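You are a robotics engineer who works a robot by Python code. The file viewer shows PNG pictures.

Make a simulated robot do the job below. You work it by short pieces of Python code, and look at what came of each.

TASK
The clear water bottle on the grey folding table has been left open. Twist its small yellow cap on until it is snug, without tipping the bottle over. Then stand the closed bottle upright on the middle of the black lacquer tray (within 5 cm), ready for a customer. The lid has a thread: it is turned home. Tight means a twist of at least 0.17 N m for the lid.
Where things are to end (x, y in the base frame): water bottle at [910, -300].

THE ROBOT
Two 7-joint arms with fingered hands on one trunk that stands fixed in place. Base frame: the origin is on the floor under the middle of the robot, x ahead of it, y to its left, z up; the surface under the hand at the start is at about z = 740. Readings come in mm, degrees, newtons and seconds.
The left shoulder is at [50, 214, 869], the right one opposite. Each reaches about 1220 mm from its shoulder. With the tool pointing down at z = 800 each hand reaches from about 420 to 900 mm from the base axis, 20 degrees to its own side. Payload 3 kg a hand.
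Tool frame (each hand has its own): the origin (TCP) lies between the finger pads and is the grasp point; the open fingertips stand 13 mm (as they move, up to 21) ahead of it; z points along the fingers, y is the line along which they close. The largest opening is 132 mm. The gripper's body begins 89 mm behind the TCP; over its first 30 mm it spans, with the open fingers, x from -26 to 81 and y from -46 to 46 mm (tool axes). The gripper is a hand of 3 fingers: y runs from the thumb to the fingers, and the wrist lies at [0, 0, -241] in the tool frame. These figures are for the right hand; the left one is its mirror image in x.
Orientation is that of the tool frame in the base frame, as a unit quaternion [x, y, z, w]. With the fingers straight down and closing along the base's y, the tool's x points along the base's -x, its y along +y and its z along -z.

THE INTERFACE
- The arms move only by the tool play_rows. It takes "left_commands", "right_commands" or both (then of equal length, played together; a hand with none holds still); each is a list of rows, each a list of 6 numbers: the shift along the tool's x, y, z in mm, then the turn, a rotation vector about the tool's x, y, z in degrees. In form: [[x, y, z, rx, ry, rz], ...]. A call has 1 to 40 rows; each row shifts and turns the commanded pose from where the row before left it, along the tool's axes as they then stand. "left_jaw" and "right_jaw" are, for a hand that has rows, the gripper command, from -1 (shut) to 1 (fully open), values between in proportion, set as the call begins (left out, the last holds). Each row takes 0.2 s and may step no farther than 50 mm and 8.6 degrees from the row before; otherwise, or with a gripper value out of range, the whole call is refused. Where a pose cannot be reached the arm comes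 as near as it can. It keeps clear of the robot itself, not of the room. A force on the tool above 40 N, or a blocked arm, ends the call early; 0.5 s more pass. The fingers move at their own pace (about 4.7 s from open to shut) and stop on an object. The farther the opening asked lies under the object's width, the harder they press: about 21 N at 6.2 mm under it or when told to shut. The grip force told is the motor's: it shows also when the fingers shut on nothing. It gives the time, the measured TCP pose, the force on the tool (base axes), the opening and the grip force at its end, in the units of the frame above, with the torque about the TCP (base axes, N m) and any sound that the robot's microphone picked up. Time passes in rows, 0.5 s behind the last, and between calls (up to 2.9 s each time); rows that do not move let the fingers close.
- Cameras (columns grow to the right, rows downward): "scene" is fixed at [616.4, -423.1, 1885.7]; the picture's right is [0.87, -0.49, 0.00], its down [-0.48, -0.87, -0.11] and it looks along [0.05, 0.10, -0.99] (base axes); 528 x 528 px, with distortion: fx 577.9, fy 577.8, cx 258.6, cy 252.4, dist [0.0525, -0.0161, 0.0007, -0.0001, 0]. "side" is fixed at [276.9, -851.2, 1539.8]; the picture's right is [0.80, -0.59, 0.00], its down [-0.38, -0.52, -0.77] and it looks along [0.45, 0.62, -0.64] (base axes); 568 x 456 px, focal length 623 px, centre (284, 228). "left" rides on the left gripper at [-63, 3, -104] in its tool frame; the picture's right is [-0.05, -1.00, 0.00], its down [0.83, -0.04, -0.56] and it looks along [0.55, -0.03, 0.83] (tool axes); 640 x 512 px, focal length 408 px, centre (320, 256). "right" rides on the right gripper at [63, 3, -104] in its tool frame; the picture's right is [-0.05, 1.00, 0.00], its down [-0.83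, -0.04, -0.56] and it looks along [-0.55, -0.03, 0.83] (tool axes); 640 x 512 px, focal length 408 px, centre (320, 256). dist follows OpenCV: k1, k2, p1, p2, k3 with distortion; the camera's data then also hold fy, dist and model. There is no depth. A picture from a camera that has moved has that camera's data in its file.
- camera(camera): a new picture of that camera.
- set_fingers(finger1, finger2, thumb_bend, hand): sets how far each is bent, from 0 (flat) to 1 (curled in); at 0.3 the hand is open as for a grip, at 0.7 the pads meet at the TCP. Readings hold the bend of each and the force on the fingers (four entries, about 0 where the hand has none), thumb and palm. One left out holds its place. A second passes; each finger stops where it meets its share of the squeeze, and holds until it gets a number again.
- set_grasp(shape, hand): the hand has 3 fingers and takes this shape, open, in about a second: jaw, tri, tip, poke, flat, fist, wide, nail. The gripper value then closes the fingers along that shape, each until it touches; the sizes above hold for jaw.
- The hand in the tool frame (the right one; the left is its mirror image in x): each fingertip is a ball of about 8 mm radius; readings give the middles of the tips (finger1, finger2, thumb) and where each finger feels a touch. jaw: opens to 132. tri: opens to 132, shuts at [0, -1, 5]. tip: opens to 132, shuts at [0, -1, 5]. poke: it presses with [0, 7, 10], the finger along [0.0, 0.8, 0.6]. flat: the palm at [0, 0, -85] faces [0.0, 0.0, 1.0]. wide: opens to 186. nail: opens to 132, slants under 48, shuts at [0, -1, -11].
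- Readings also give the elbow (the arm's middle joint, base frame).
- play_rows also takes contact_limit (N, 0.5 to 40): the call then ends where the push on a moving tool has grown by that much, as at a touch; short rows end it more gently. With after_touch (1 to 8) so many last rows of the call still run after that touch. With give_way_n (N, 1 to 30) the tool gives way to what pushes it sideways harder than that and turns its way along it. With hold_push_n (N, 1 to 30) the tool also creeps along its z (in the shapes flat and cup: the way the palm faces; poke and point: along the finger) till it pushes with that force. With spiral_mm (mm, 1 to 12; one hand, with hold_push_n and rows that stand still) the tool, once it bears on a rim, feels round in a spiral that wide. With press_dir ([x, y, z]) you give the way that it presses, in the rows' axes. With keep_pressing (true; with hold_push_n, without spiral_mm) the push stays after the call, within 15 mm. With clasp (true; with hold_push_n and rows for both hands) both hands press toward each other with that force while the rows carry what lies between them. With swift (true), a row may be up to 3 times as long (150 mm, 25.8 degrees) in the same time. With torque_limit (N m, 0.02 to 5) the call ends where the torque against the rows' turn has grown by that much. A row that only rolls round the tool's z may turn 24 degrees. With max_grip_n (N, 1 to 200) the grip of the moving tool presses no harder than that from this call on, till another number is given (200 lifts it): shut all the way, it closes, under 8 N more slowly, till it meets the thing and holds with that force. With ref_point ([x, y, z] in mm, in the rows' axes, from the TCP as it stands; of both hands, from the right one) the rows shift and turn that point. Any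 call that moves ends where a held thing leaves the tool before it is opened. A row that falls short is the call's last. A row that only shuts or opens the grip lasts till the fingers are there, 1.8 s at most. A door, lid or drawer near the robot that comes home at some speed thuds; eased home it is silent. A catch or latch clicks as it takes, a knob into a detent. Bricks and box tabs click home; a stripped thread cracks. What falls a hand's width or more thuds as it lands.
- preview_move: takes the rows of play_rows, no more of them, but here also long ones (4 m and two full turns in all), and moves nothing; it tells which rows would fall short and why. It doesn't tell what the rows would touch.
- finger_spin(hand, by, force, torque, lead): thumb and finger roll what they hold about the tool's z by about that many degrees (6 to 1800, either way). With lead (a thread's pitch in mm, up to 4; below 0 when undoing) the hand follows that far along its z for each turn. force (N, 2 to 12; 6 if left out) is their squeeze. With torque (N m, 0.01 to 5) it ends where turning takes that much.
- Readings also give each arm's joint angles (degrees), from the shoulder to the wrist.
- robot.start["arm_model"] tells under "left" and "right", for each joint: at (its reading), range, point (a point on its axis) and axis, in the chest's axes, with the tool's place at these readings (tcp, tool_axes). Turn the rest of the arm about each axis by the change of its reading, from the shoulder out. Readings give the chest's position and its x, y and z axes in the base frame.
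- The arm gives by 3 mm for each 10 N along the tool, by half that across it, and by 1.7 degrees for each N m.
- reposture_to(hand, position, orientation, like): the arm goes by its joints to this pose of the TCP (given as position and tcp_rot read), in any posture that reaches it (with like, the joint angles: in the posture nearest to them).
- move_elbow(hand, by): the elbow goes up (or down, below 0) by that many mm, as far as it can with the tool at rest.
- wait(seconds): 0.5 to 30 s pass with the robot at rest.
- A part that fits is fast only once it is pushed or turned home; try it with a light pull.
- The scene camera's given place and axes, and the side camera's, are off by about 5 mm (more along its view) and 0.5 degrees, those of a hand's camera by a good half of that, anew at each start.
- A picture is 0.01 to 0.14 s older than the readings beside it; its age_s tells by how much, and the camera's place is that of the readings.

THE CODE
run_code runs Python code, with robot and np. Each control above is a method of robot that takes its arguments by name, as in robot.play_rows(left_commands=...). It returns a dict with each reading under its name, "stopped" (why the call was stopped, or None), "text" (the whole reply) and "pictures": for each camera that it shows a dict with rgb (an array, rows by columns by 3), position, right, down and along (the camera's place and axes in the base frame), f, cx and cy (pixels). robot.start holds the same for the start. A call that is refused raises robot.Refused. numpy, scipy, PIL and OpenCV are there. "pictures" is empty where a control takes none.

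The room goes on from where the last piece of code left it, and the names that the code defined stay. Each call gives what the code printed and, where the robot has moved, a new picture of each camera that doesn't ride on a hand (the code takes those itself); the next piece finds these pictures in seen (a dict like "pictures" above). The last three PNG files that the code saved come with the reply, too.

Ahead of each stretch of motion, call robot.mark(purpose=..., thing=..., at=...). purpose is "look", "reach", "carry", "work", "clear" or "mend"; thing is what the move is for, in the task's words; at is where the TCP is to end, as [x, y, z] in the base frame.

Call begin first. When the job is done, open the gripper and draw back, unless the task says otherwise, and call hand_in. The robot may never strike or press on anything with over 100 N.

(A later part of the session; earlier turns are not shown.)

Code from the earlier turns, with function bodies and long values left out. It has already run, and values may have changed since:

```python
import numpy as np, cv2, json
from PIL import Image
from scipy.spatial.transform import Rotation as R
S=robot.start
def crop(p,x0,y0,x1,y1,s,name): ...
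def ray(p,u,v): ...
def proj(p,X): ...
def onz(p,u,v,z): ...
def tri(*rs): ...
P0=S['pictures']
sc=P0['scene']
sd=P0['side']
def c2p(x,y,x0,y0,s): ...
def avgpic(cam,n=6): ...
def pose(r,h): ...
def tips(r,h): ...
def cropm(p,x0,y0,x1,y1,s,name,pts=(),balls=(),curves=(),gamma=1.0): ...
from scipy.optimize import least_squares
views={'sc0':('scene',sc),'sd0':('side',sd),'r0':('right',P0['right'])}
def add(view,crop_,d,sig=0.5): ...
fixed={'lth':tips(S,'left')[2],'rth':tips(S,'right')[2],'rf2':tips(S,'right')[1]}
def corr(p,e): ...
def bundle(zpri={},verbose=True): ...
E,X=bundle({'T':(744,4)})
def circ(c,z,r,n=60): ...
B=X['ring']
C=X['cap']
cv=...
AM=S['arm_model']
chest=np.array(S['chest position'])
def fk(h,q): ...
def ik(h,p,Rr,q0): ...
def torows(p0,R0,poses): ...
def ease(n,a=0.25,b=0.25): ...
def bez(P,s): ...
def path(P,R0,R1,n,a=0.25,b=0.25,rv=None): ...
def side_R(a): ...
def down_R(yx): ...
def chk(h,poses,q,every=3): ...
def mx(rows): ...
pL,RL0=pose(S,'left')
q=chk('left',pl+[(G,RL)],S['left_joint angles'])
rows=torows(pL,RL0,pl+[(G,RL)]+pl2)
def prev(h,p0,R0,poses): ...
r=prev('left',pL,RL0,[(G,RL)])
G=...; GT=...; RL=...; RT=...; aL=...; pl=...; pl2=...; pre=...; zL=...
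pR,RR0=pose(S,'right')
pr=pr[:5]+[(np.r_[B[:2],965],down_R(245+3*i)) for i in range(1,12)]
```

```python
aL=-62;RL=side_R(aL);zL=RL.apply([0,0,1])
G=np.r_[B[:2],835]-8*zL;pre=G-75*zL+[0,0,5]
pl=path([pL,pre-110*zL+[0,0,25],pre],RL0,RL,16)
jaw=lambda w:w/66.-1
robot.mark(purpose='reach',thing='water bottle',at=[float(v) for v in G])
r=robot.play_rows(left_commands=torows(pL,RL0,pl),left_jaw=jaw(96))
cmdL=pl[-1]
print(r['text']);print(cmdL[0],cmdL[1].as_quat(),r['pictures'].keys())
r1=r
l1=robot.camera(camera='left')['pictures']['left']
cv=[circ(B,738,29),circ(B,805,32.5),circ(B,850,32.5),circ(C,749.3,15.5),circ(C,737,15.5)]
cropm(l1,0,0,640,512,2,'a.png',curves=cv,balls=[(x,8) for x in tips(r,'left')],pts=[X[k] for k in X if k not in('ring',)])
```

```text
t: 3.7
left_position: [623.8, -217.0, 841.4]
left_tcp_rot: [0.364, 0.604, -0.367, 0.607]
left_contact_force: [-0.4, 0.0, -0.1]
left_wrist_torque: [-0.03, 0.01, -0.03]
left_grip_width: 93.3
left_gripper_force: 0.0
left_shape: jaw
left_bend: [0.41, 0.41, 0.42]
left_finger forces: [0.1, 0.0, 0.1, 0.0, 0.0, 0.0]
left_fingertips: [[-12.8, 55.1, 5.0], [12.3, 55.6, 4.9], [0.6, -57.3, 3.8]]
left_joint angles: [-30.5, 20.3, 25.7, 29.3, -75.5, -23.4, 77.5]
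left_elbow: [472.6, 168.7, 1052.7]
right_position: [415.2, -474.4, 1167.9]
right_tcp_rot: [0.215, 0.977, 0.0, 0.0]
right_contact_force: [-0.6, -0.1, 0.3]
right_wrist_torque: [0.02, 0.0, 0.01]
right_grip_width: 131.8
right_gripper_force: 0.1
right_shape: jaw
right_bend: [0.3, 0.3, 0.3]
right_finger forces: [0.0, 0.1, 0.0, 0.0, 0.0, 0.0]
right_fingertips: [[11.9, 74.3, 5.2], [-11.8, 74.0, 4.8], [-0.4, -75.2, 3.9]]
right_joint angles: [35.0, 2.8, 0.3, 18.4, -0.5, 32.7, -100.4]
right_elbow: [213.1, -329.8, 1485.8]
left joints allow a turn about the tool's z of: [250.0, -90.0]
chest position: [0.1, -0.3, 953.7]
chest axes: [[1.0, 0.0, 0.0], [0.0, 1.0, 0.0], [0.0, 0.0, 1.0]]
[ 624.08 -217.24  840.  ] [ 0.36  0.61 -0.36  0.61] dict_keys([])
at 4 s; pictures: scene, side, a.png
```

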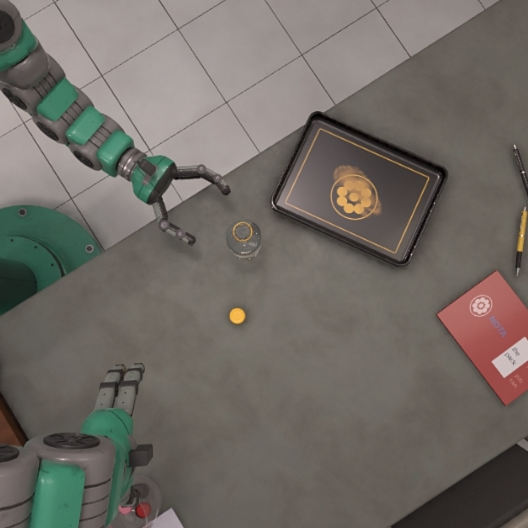

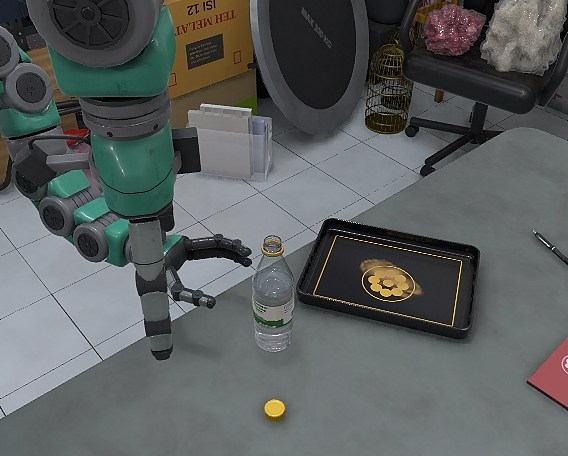

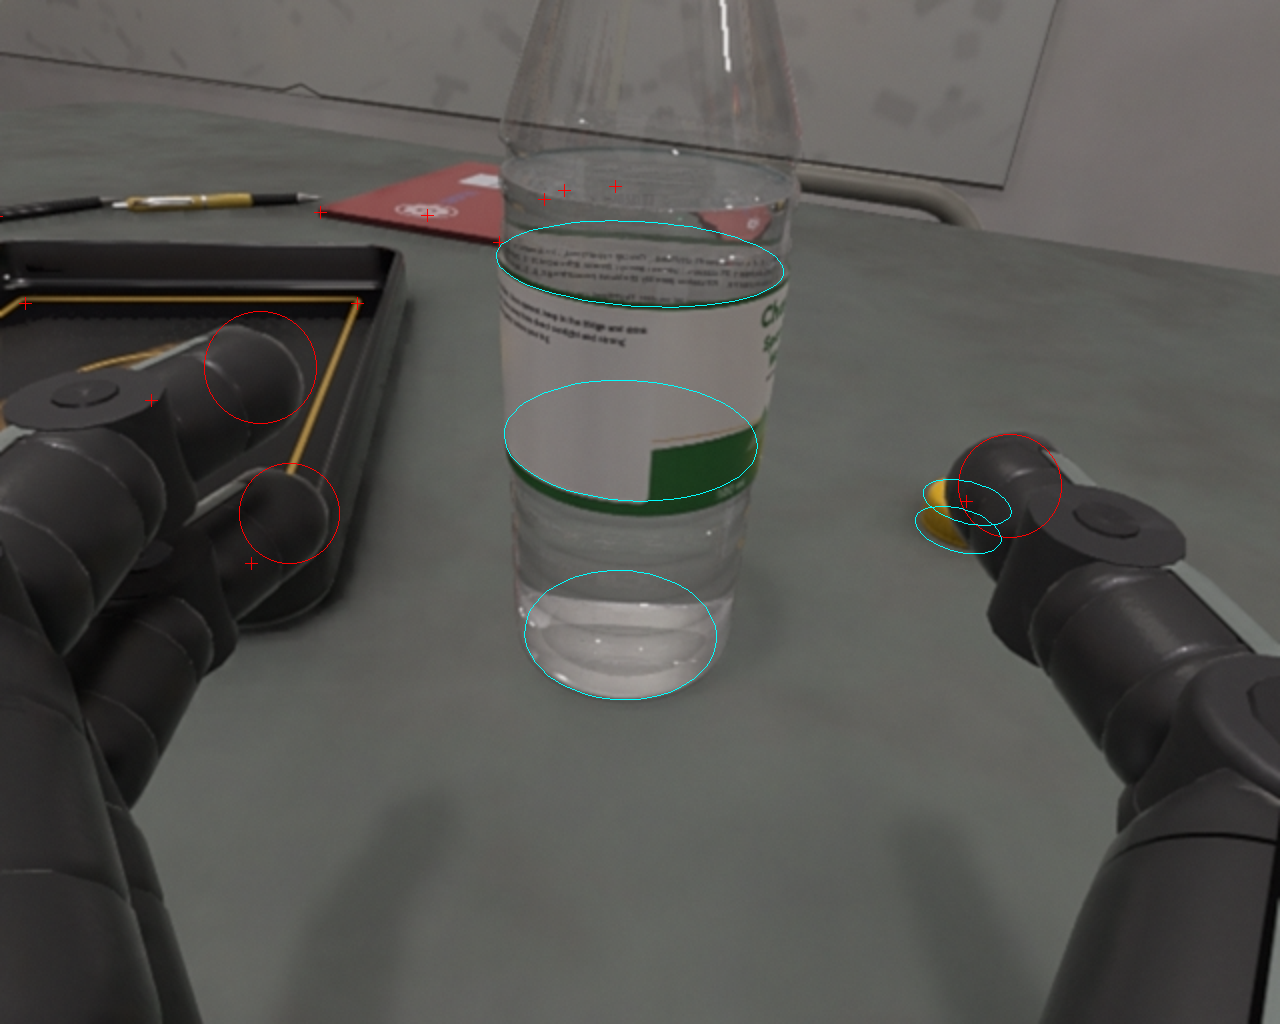

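```python
sc1,sd1=seen['scene'],seen['side']
b=[(x,8) for x in tips(r1,'left')]
cropm(corr(sc1,E['scene']),150,160,280,270,8,'a.png',balls=b,curves=[circ(B,878,32.5),circ(B,938,16.5)])
cropm(corr(sd1,E['side']),160,220,310,360,7,'b.png',balls=b,curves=[circ(B,850,32.5),circ(B,938,16.5)])
# bottle silhouette edges in the left camera: vertical tangent planes
lc=l1
for (xl,xr,y) in[(500,785,290),(507,764,440),(515,740,580)]:
    an=[np.arctan2(*ray(lc,*c2p(x,y,0,0,2))[1][[1,0]]) for x in(xl,xr)]
    m=np.mean(an);h=abs(an[0]-an[1])/2;d=np.linalg.norm(B[:2]-lc['position'][:2])
    print(lc['position'][:2]+d*np.array([np.cos(m),np.sin(m)]),'radius',d*np.sin(h))
```

```text
[ 662.42 -290.84] radius 32.63543491576623
[ 662.14 -290.98] radius 32.80179307791261
[ 662.18 -290.96] radius 32.184955951813905
at 4 s; pictures: a.png, b.png
```

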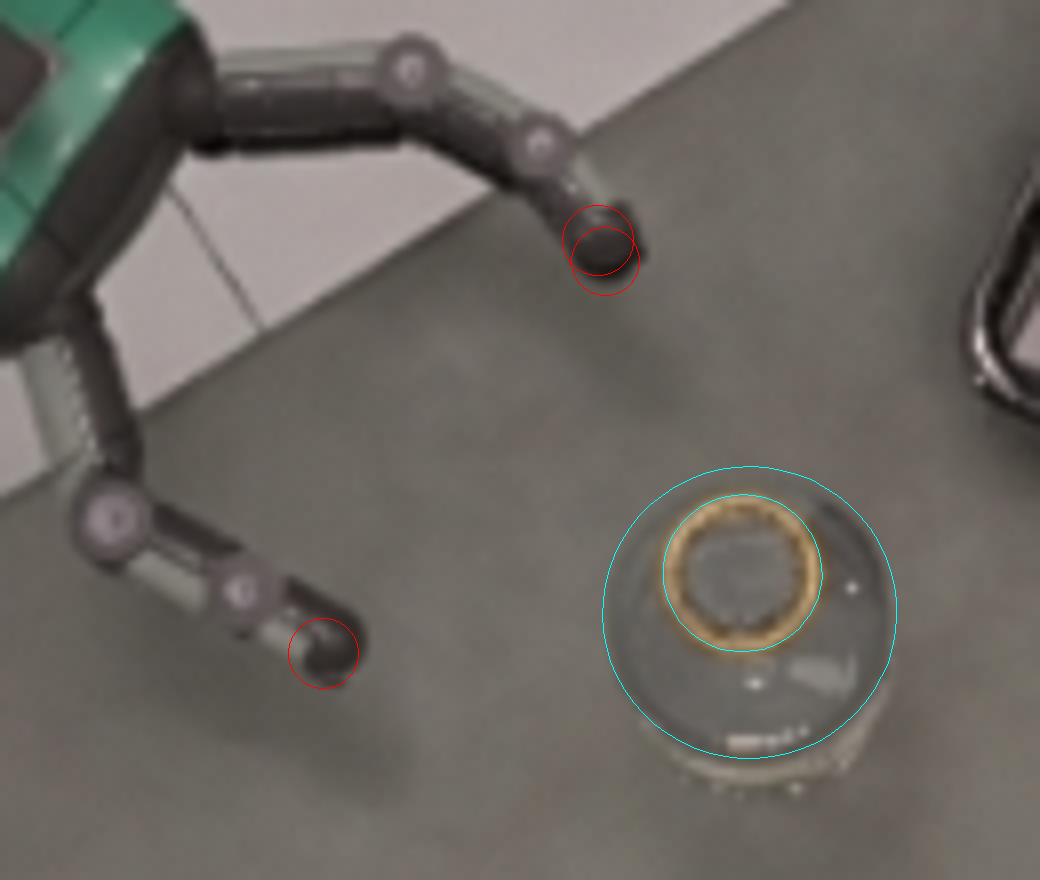

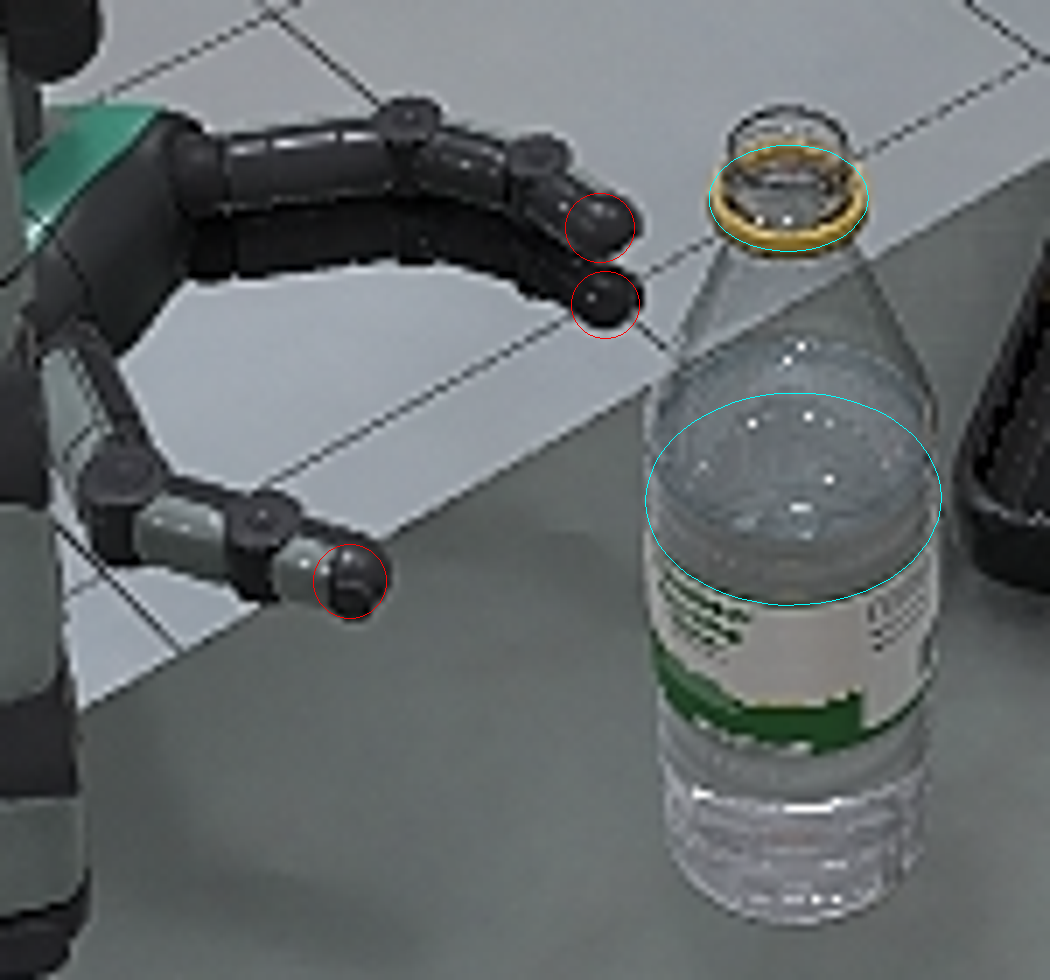

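```python
def show(r,h,extra=()):
    print('stopped:',r['stopped'])
    for l in r['text'].split('\n'):
        o='left' if h=='right' else 'right' if h=='left' else '###'
        if not l.startswith(o) and not l.startswith('chest'): print(l)
B=np.array([662.3,-290.5,938.])
G=np.r_[B[:2],833.5]-RL.apply([0,-0.7,1.5])
pl=path([cmdL[0],G-30*zL,G],RL,RL,6,0.25,0.45)
r=robot.play_rows(left_commands=torows(*cmdL,pl),left_jaw=jaw(82));cmdL=pl[-1]
show(r,'left');print(G)
if r['stopped'] is None and max(r['left_finger forces'])<0.6 and np.linalg.norm(np.array(r['left_position'])-G)<3:
    r=robot.play_rows(left_commands=[[0]*6],left_jaw=-1,max_grip_n=16)
    show(r,'left')
r2=r
l2=robot.camera(camera='left')['pictures']['left']
cropm(l2,0,0,640,512,1,'a.png',curves=[circ(B,738,29),circ(B,801,32.5),circ(B,850,32.5)])
```

```text
stopped: None
t: 5.2
left_position: [661.7, -289.2, 834.7]
left_tcp_rot: [0.364, 0.605, -0.366, 0.606]
left_contact_force: [-0.4, -0.7, 0.6]
left_wrist_torque: [0.04, -0.04, 0.03]
left_grip_width: 79.9
left_gripper_force: 0.0
left_shape: jaw
left_bend: [0.46, 0.46, 0.46]
left_finger forces: [0.0, 0.0, 0.0, 0.0, 0.1, 0.0]
left_fingertips: [[-13.1, 48.1, 4.5], [12.2, 47.9, 5.1], [0.2, -50.0, 4.4]]
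left_joint angles: [-42.4, 21.6, 23.9, 25.3, -65.5, -23.6, 88.2]
left_elbow: [477.5, 80.0, 1051.0]
left joints allow a turn about the tool's z of: [260.0, -80.0]
[ 662.21 -288.85  833.5 ]
stopped: None
t: 6.9
left_position: [661.7, -289.2, 834.9]
left_tcp_rot: [0.364, 0.605, -0.367, 0.606]
left_contact_force: [-0.5, -0.7, 0.3]
left_mean force: [-0.03, -0.22, 0.13]
left_wrist_torque: [-0.01, -0.01, 0.02]
left_grip_width: 56.5
left_gripper_force: 15.7
left_shape: jaw
left_bend: [0.54, 0.54, 0.52]
left_finger forces: [7.1, 7.0, 0.0, 0.0, 14.1, 0.0]
left_fingertips: [[-11.6, 34.3, 5.1], [11.9, 34.7, 4.7], [-0.8, -38.0, 2.9]]
left_touch: [[-12.2, 29.3, 4.2], [12.0, 29.0, 5.2], [-0.1, -33.5, 3.6]]
left_joint angles: [-42.5, 21.6, 24.0, 25.3, -65.4, -23.6, 88.0]
left_elbow: [477.5, 80.0, 1051.0]
left joints allow a turn about the tool's z of: [260.0, -80.0]
at 7 s; pictures: scene, side, a.png
```

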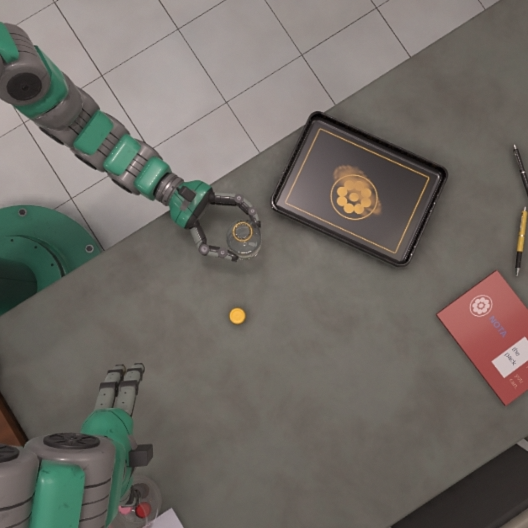

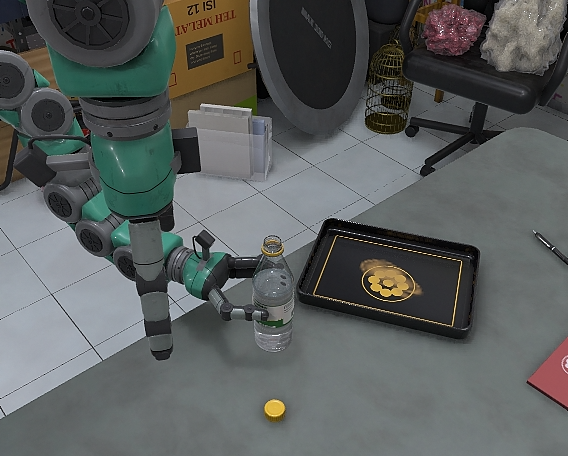

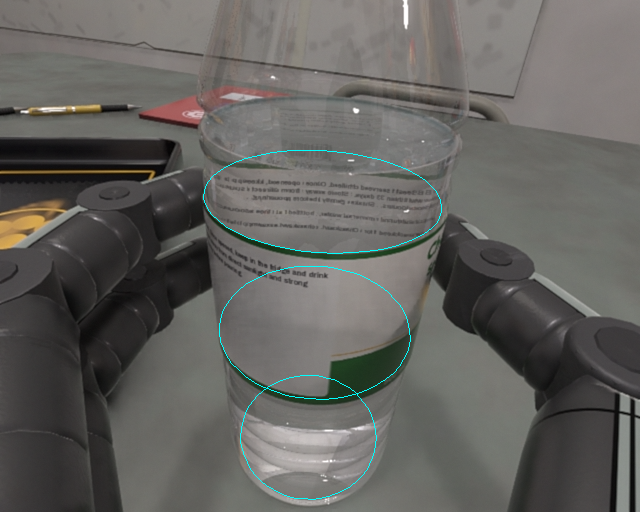

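```python
sc2,sd2=seen['scene'],seen['side']
def yel(p):
    a=p['rgb'].astype(float);return (a[...,0]+a[...,1])/2-a[...,2]
def cen(p,x0,y0,x1,y1,t=15):
    w=np.clip(yel(p)[y0:y1,x0:x1]-t,0,None);yy,xx=np.mgrid[y0:y1,x0:x1];return np.array([(w*xx).sum(),(w*yy).sum()])/w.sum()
for p in(sc,sc1,sc2):print(cen(p,225,215,260,248),cen(p,222,300,252,330))
for p in(sd,sd1,sd2):print(cen(p,255,232,290,262),cen(p,258,394,292,428))
for a,b_ in[((142,455),(186,150)),((152,453),(199,150))]:
    Xb,e=tri(ray(corr(sc,E['scene']),*a),ray(corr(sd,E['side']),*b_));print(RR0.inv().apply(Xb-pR),e)
cropm(sc2,60,390,180,528,6,'a.png');cropm(sd2,0,80,240,260,4,'b.png',gamma=.7)
```

```text
[242.62 231.24] [236.87 315.38]
[242.65 231.29] [236.86 315.39]
[242.08 231.62] [236.86 315.39]
[272.79 249.71] [274.09 409.22]
[272.56 249.79] [274.1  409.21]
[271.74 249.72] [274.09 409.22]
[ -37.98    0.86 -121.28] [0.37, 0.37]
[ -47.56    1.66 -119.55] [0.47, 0.47]
at 7 s; pictures: a.png, b.png
```

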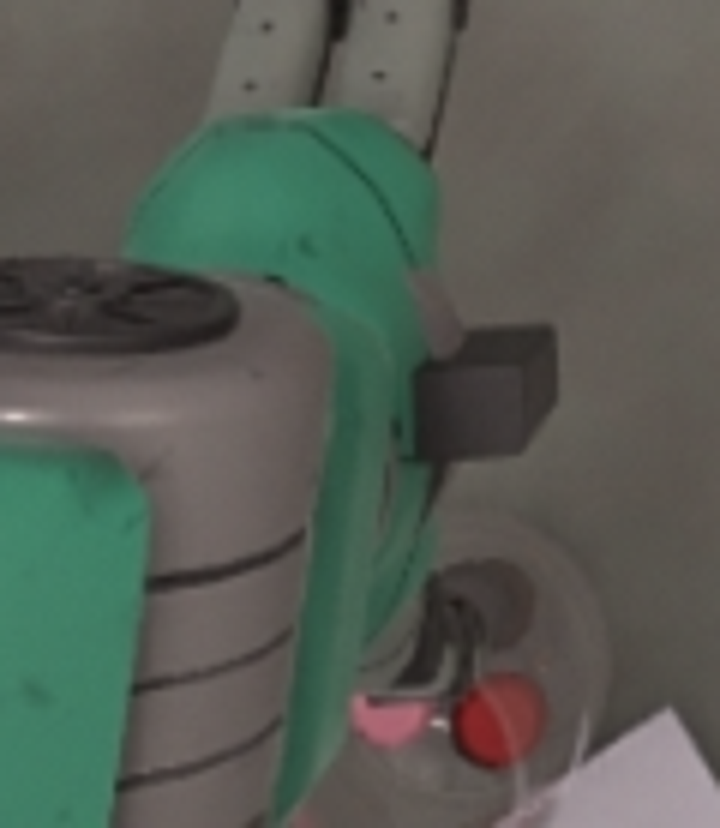

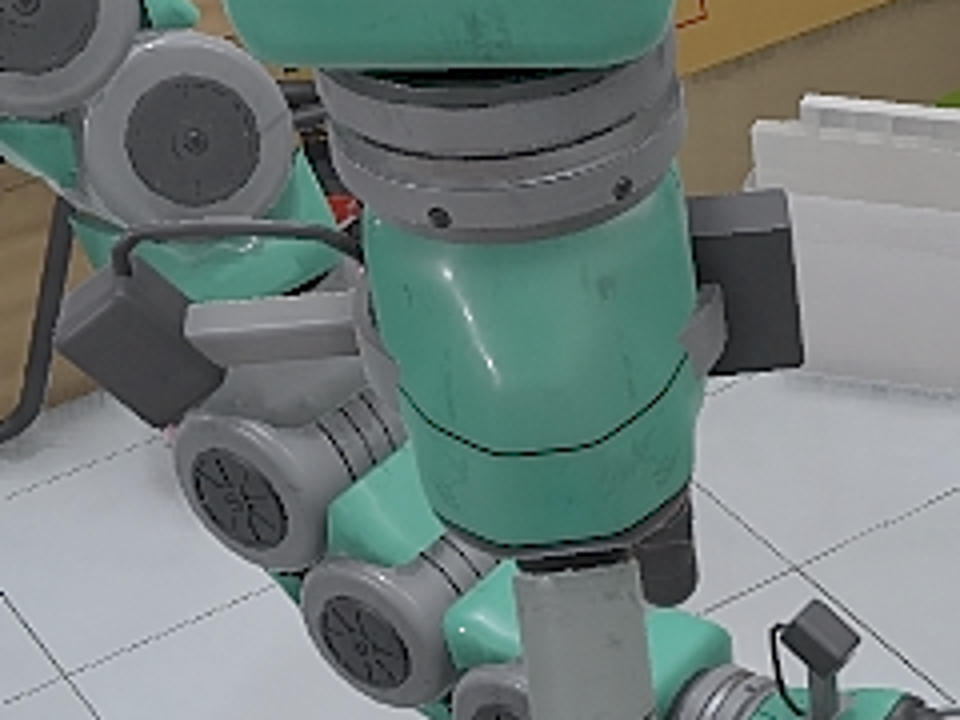

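```python
C=np.array([581.8,-405.5,749.5])
RC=down_R(236)
gc=np.r_[C[:2],751]-RC.apply([0,0.8,0])
prc=gc+[0,0,42]
pr=path([pR,prc+[-15,-8,170],prc],RR0,RC,16,0.25,0.35)
rows=torows(pR,RR0,pr);print(mx(rows))
t=robot.preview_move(right_commands=rows+[[0,0,42,0,0,0]])['text'];print(t)
if t.startswith('every'):
    robot.mark(purpose='reach',thing='yellow cap',at=[float(v) for v in gc])
    r=robot.play_rows(right_commands=rows,right_jaw=jaw(52));cmdR=pr[-1]
    show(r,'both');r3=r;print(prc)
    p3=robot.camera(camera='right')['pictures']['right']
    cropm(corr(p3,E['right']),0,0,640,512,2,'a.png',curves=[circ(C,749.5,15.5),circ(C,737,15.5),circ([661,-291],738,29),circ([661,-291],801,32.5)],balls=[(x,8) for x in tips(r,'right')],pts=[X[k] for k in 'ABCDT'])
```

```text
(np.float64(37.60108288053238), np.float64(7.207017147287404))
every row is in reach
right fingertips at the last pose, as now bent (base frame): [[515.0, -374.0, 746.0], [528.0, -354.0, 746.0], [645.0, -447.0, 747.0]]
stopped: None
t: 10.4
left_position: [661.7, -289.2, 834.9]
left_tcp_rot: [0.364, 0.605, -0.366, 0.606]
left_contact_force: [0.6, -0.6, 0.2]
left_wrist_torque: [0.01, -0.02, -0.01]
left_grip_width: 56.5
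left_gripper_force: 16.1
left_shape: jaw
left_bend: [0.54, 0.54, 0.52]
left_finger forces: [7.5, 7.5, 0.0, 0.1, 15.7, 0.0]
left_fingertips: [[-12.3, 34.4, 5.5], [11.9, 33.9, 5.9], [-0.8, -38.0, 2.9]]
left_touch: [[-12.1, 29.0, 4.7], [11.8, 28.7, 5.0], [0.7, -33.4, 3.9]]
left_joint angles: [-42.5, 21.6, 24.0, 25.3, -65.4, -23.6, 88.0]
left_elbow: [477.5, 80.0, 1051.0]
right_position: [584.4, -405.3, 792.2]
right_tcp_rot: [-0.47, 0.883, 0.002, -0.002]
right_contact_force: [-0.3, 0.5, -0.3]
right_wrist_torque: [0.01, 0.01, 0.02]
right_grip_width: 52.5
right_gripper_force: 0.1
right_shape: jaw
right_bend: [0.54, 0.54, 0.54]
right_finger forces: [0.1, 0.0, 0.0, 0.1, 0.1, 0.0]
right_fingertips: [[11.7, 34.2, 5.5], [-12.9, 33.8, 5.3], [0.5, -35.6, 3.8]]
right_joint angles: [13.2, 13.3, 7.8, 23.7, -16.8, 15.2, -157.5]
right_elbow: [431.2, -373.4, 1272.7]
right joints allow a turn about the tool's z of: [360.0, -20.0]
[ 582.46 -405.95  793.  ]
at 10 s; pictures: scene, side, a.png
```

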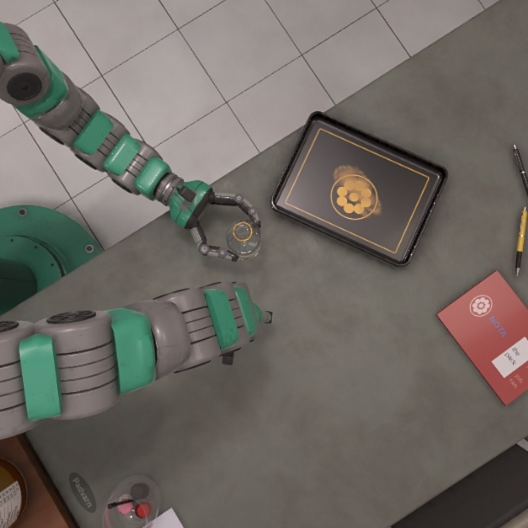

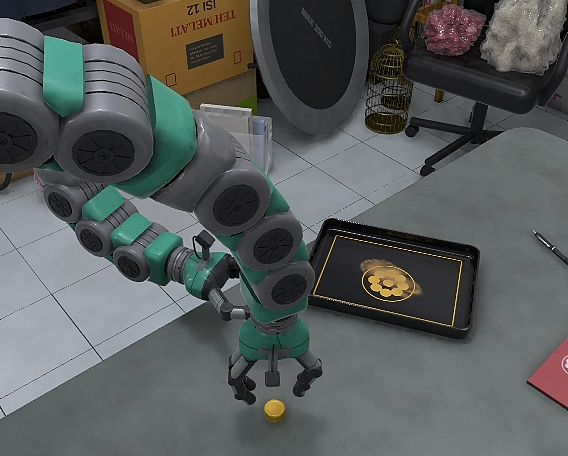

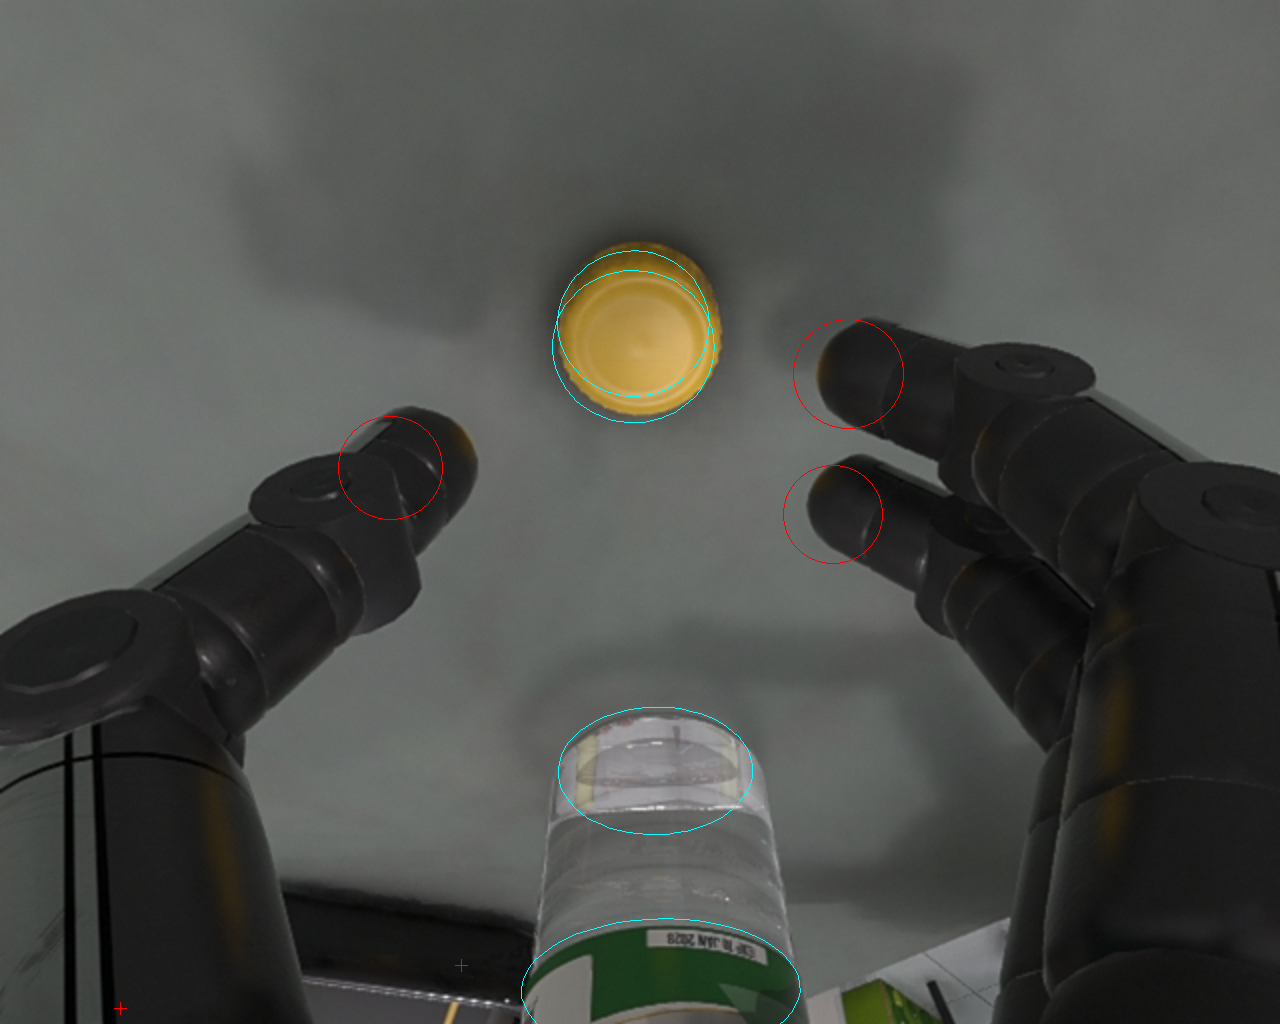

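```python
sc3,sd3=seen['scene'],seen['side']
views.update(l1=('left',l1),r3=('right',p3))
def nomtips(r,h):
    t=np.array(r[h+'_fingertips']);s=1 if h=='right' else -1
    t[:,0]=[12*s,-12*s,0];t[:2,1:]=t[:2,1:].mean(0);p,Rr=pose(r,h);return p+Rr.apply(t)
for i,x in enumerate(nomtips(r1,'left')):fixed['l1_%d'%i]=x
for i,x in enumerate(nomtips(r3,'right')):fixed['r3_%d'%i]=x
add('r3',(0,0,2),dict(r3_0=(872,374),r3_1=(857,507),r3_2=(426,462)),1.5)
add('r3',(0,0,2),dict(cap=(639,345)),1.0)
add('l1',(0,0,2),dict(l1_0=(248,380),l1_1=(278,518),l1_2=(999,488)),2)
add('l1',(0,0,2),dict(B=(22,299),C=(358,300),N2=(320,210),LG=(425,211)),1)
add('sc0',(150,160,8),dict(l1_0=(602,240),l1_2=(330,647)),0.6)
add('sd0',(160,220,7),dict(l1_0=(605,227),l1_1=(608,297),l1_2=(355,578)),0.6)
E,X=bundle({'T':(743,5)})
C=X['cap']
cropm(corr(p3,E['right']),260,100,380,220,8,'a.png',curves=[circ(C,C[2],15.3),circ(C,C[2]-14,15.5)])
cropm(corr(sd3,E['side']),220,350,330,440,8,'b.png',curves=[circ(C,C[2],15.3),circ(C,C[2]-14,15.5)],balls=[(x,8) for x in nomtips(r3,'right')])
```

```text
chi2 62.863959555308405 72
scene [ 1.31 -2.15 -7.97 -0.22  0.15 -0.27]
side [-1.16 -3.77  0.46  0.12 -0.26 -0.4 ]
right [-2.5   1.24 -2.21 -0.14  0.19  0.07]
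left [ 1.8  -0.9  -0.02 -0.03 -0.02 -0.03]
A [ 910.89 -154.98  743.96] [1.28 1.15 1.22]
B [1054.79 -348.93  744.04] [1.41 0.92 1.2 ]
C [ 918.55 -449.33  743.98] [1.12 0.82 1.19]
D [ 775.69 -254.77  743.98] [1.   0.97 1.22]
L1 [ 974.02 -721.37  745.53] [1.61 1.3  1.55]
L2 [ 978.91 -759.99  745.52] [1.66 1.37 1.55]
LG [1012.19 -619.82  745.55] [1.58 1.17 1.54]
N1 [ 927.18 -594.08  745.53] [1.34 0.96 1.53]
N2 [1075.75 -575.13  745.56] [1.7  1.17 1.54]
N3 [ 952.65 -804.82  745.52] [1.64 1.44 1.55]
PR [1221.94 -430.28  747.47] [2.38 1.2  2.23]
T [ 901.22 -310.97  743.98] [1.19 0.97 1.19]
cap [ 582.68 -407.8   749.72] [0.52 0.59 1.61]
ring [ 662.54 -291.52  938.94] [0.65 0.79 1.33]
res ('sd0', 'rth') [ 0.32 -1.98]
res ('r3', 'r3_2') [-1.94  1.73]
at 10 s; pictures: a.png, b.png
```

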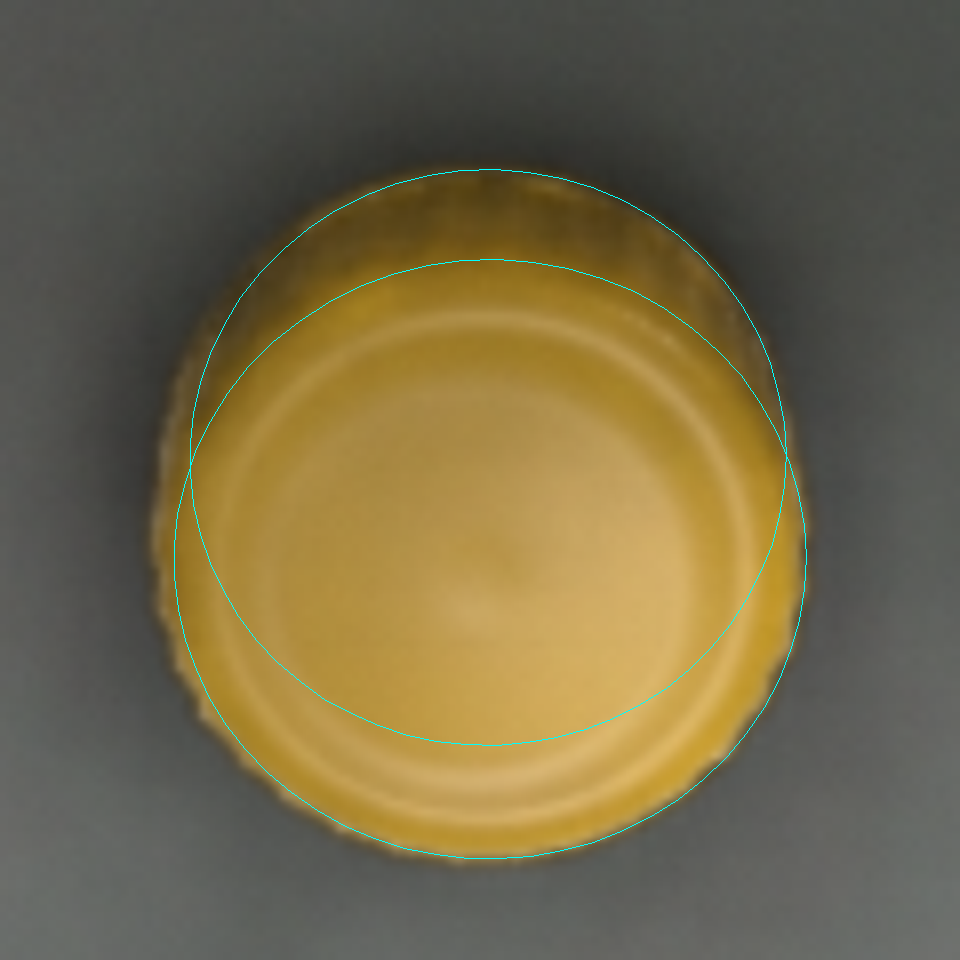

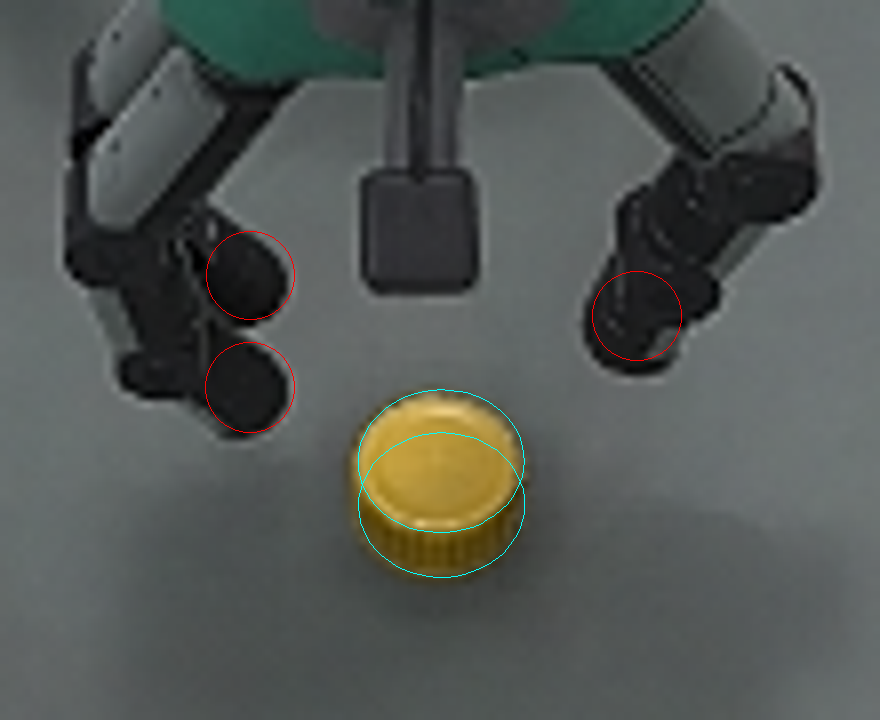

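```python
camoff=RR0.inv().apply(P0['right']['position']-pR)
pm,Rm=pose(r3,'right');pnow=p3['position']-Rm.apply(camoff);print(pnow,pm)
C=np.array([582.4,-407.4,751])
tgt=np.r_[C[:2],756.5]-RC.apply([0,0.5,0])
d=tgt-pnow;print(d)
n=8
poses=[(cmdR[0]+np.r_[d[:2]*min(1,(i+1)/5),d[2]*(i+1)/n],RC) for i in range(n)]
rows=torows(*cmdR,poses)+[[0,0,1.3,0,0,0]]*7+[[0,0,-1.0,0,0,0]]
r=robot.play_rows(right_commands=rows,right_jaw=jaw(42),contact_limit=2.0,after_touch=1)
show(r,'right');r4=r
p4=robot.camera(camera='right')['pictures']['right']
cropm(corr(p4,E['right']),160,110,480,340,3,'a.png',balls=[(x,8) for x in nomtips(r,'right')])
```

```text
[ 583.88 -405.19  793.77] [ 584.4 -405.3  792.2]
[ -1.06  -2.49 -37.27]
stopped: None
t: 13.4
right_position: [582.3, -407.3, 754.6]
right_tcp_rot: [-0.47, 0.883, 0.001, -0.002]
right_contact_force: [-0.7, 0.3, -0.7]
right_wrist_torque: [0.01, 0.0, 0.0]
right_grip_width: 43.4
right_gripper_force: 0.0
right_shape: jaw
right_bend: [0.57, 0.57, 0.57]
right_finger forces: [0.0, 0.0, 0.0, 0.0, 0.0, 0.1]
right_fingertips: [[12.2, 29.4, 4.1], [-12.1, 28.8, 5.5], [0.0, -30.0, 3.7]]
right_joint angles: [13.5, 14.6, 7.9, 24.0, -17.6, 13.6, -157.1]
right_elbow: [438.6, -380.7, 1248.4]
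right joints allow a turn about the tool's z of: [360.0, -20.0]
a touch in row 10; it went on from row 16
at 13 s; pictures: scene, side, a.png
```

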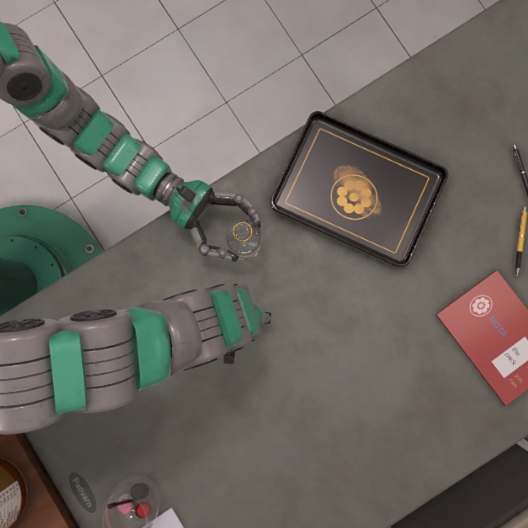

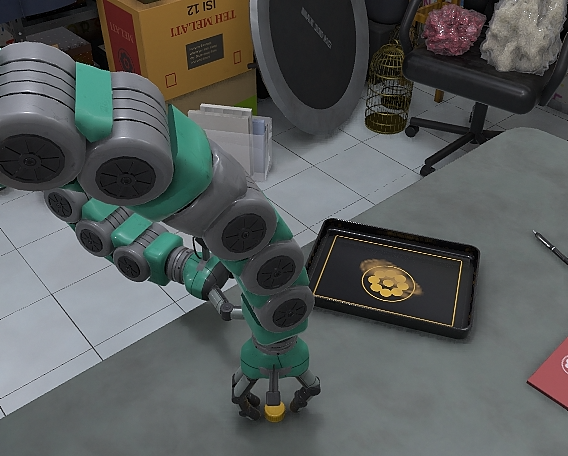

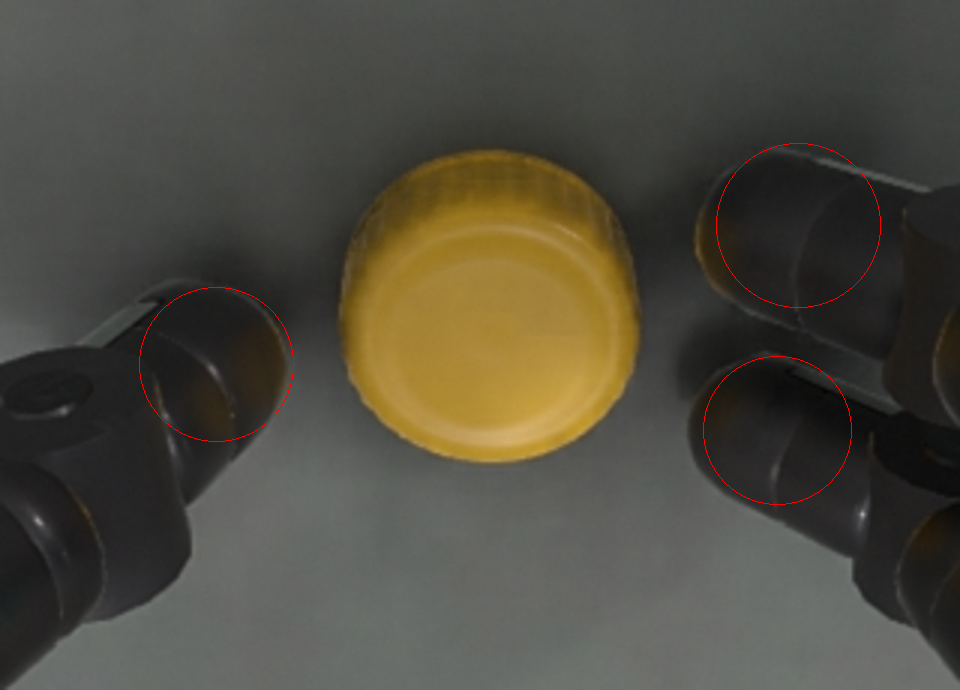

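```python
sd4=seen['side']
from scipy.ndimage import map_coordinates, gaussian_filter1d
def edges(img,c,r0,r1,angs,sign=-1,sm=0.6):
    out=[];rr=np.arange(r0,r1,0.1)
    for a in np.radians(angs):
        v=map_coordinates(img,[c[1]+rr*np.sin(a),c[0]+rr*np.cos(a)],order=3)
        g=sign*gaussian_filter1d(v,sm*10,order=1);k=g.argmax();out.append([c[0]+rr[k]*np.cos(a),c[1]+rr[k]*np.sin(a)])
    return np.array(out)
gray=lambda p:p['rgb'].astype(float).mean(2)
def ballcurve(p,Xc,rad):
    d=Xc-p['position'];d/=np.linalg.norm(d);u=np.cross(d,[0,0.3,1]);u/=np.linalg.norm(u);v=np.cross(d,u);t=np.linspace(0,2*np.pi,50)[:,None];return Xc+rad*(u*np.cos(t)+v*np.sin(t))
pc=corr(P0['right'],E['right'])
cv=[ballcurve(pc,x,rad) for x,rad in zip(nomtips(S,'right'),(8,8,8.8))]
a=cropm(pc,30,190,150,330,5,None,curves=cv,gamma=.7);b_=cropm(pc,510,140,630,280,5,None,curves=cv,gamma=.7)
im=Image.new('RGB',(1200,700));im.paste(a,(0,0));im.paste(b_,(600,0));im.save('a.png')
pc=corr(sd4,E['side'])
cropm(pc,225,375,325,435,10,'b.png',curves=[ballcurve(pc,x,rad) for x,rad in zip(nomtips(r4,'right'),(8,8,8.8))],gamma=.7)
cropm(corr(l1,E['left']),440,210,540,290,10,'c.png',curves=[circ(C,754,16),circ(C,740,16)])
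e=edges(gray(sc),(236.87,315.38),5,12,np.arange(0,360,15));print('scene r px',np.linalg.norm(e-e.mean(0),axis=1).mean(),e.mean(0),(1893-750)/578*np.linalg.norm(e-e.mean(0),axis=1).mean())
print(p4['position']-pose(r4,'right')[1].apply(camoff),camoff)
```

```text
scene r px 7.625065903284887 [236.83 315.37] 15.078633784523575
[ 583.97 -407.57  755.02] [  63.31    4.43 -103.  ]
at 13 s; pictures: a.png, b.png, c.png
```

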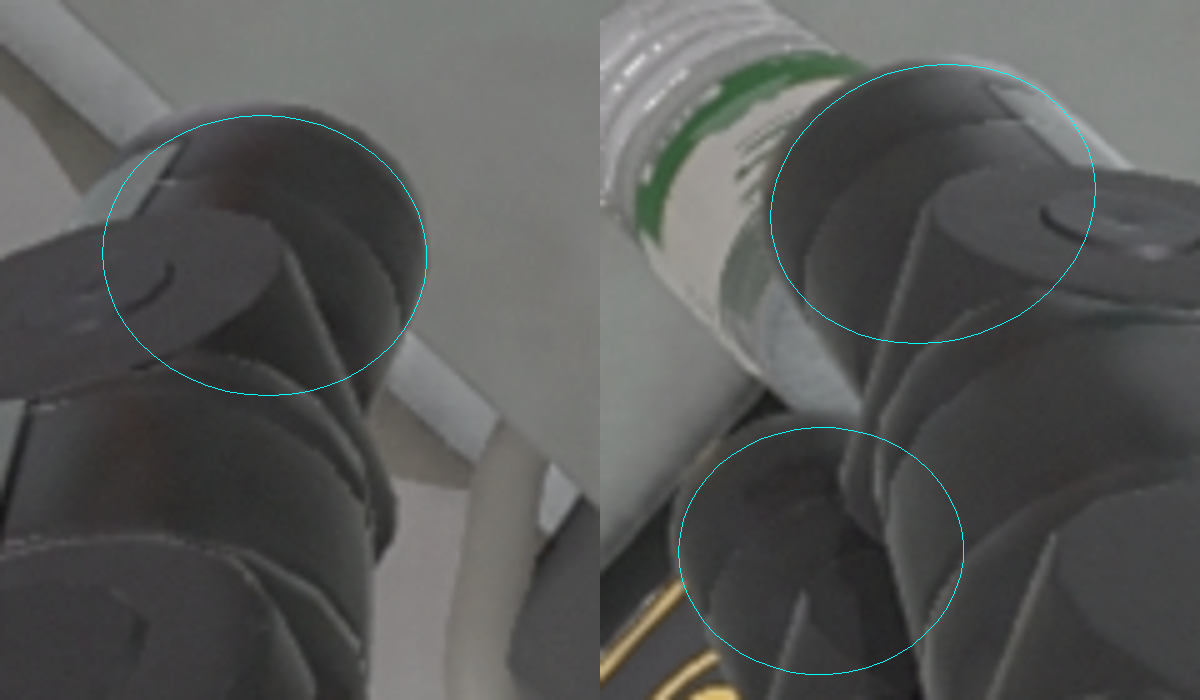

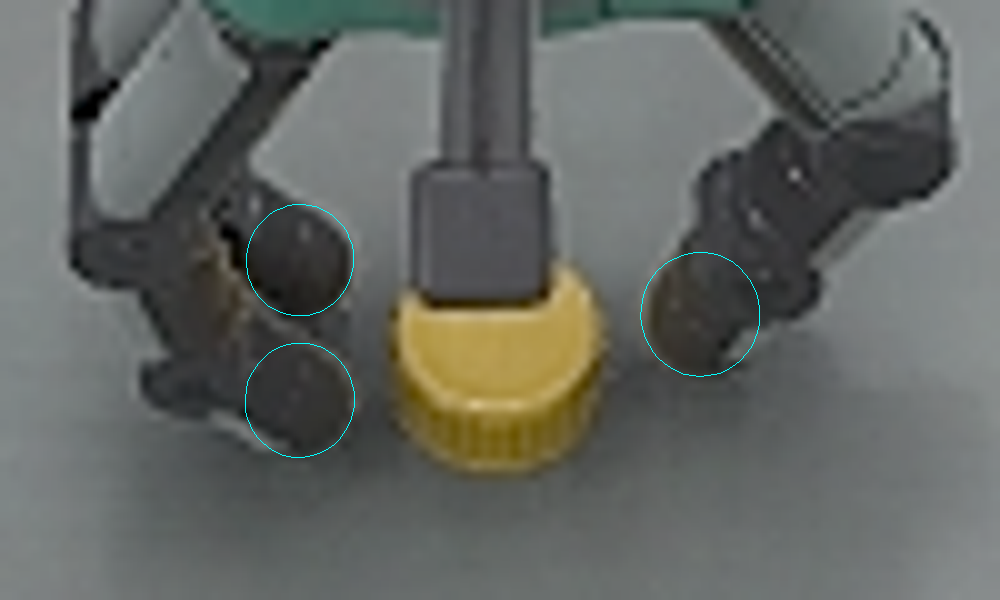

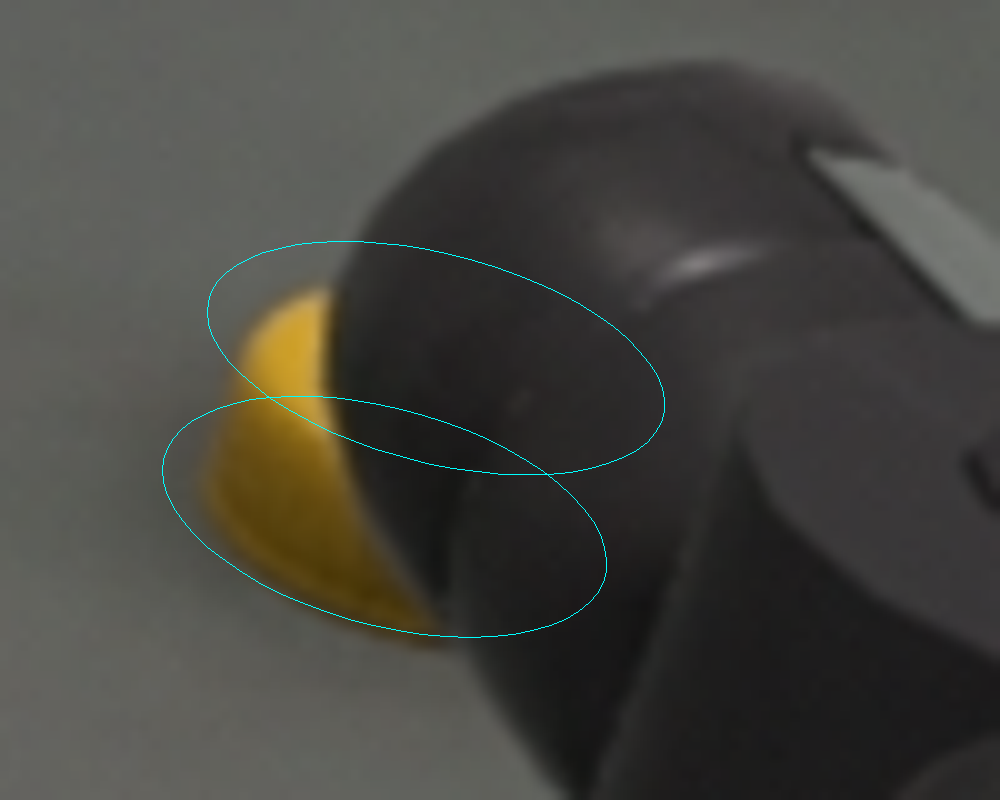

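```python
r=robot.play_rows(right_commands=[[2.7,0,0.6,0,0,0]]+[[0]*6]*4,right_jaw=-1,max_grip_n=14)
show(r,'both');r5=r
p5=robot.camera(camera='right')['pictures']['right']
cropm(corr(p5,E['right']),160,110,480,340,3,'a.png',balls=[(x,8) for x in nomtips(r,'right')])
```

```text
stopped: None
t: 14.9
left_position: [661.7, -289.3, 835.0]
left_tcp_rot: [0.364, 0.605, -0.366, 0.606]
left_contact_force: [-0.8, -0.5, 0.9]
left_mean force: [-0.1, -0.38, 0.23]
left_wrist_torque: [0.05, -0.01, -0.03]
left_grip_width: 56.5
left_gripper_force: 15.7
left_shape: jaw
left_bend: [0.54, 0.54, 0.52]
left_finger forces: [7.7, 7.7, 0.0, 0.0, 15.7, 0.0]
left_fingertips: [[-12.3, 34.4, 5.5], [11.9, 33.9, 5.9], [-0.8, -38.0, 2.9]]
left_touch: [[-12.2, 28.2, 4.8], [12.6, 28.3, 4.9], [-0.1, -33.1, 4.3]]
left_joint angles: [-42.5, 21.6, 24.0, 25.3, -65.4, -23.6, 88.1]
left_elbow: [477.5, 80.0, 1051.0]
right_position: [580.7, -409.6, 755.3]
right_tcp_rot: [-0.47, 0.883, 0.001, -0.002]
right_contact_force: [-0.3, -0.3, -0.2]
right_mean force: [-0.27, -0.15, 0.34]
right_wrist_torque: [-0.02, 0.0, 0.0]
right_grip_width: 27.0
right_gripper_force: 10.4
right_shape: jaw
right_bend: [0.63, 0.62, 0.62]
right_finger forces: [4.2, 4.6, 0.1, 0.1, 8.3, 0.1]
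right_fingertips: [[12.6, 19.8, 5.0], [-11.7, 20.6, 4.6], [0.0, -19.8, 3.4]]
right_touch: [[7.7, 14.8, 3.5], [-7.5, 15.8, 4.8], [0.2, -12.6, 3.6]]
right_joint angles: [13.8, 14.5, 7.9, 24.1, -17.7, 13.5, -157.1]
right_elbow: [441.1, -381.1, 1245.8]
right joints allow a turn about the tool's z of: [360.0, -20.0]
at 15 s; pictures: scene, side, a.png
```

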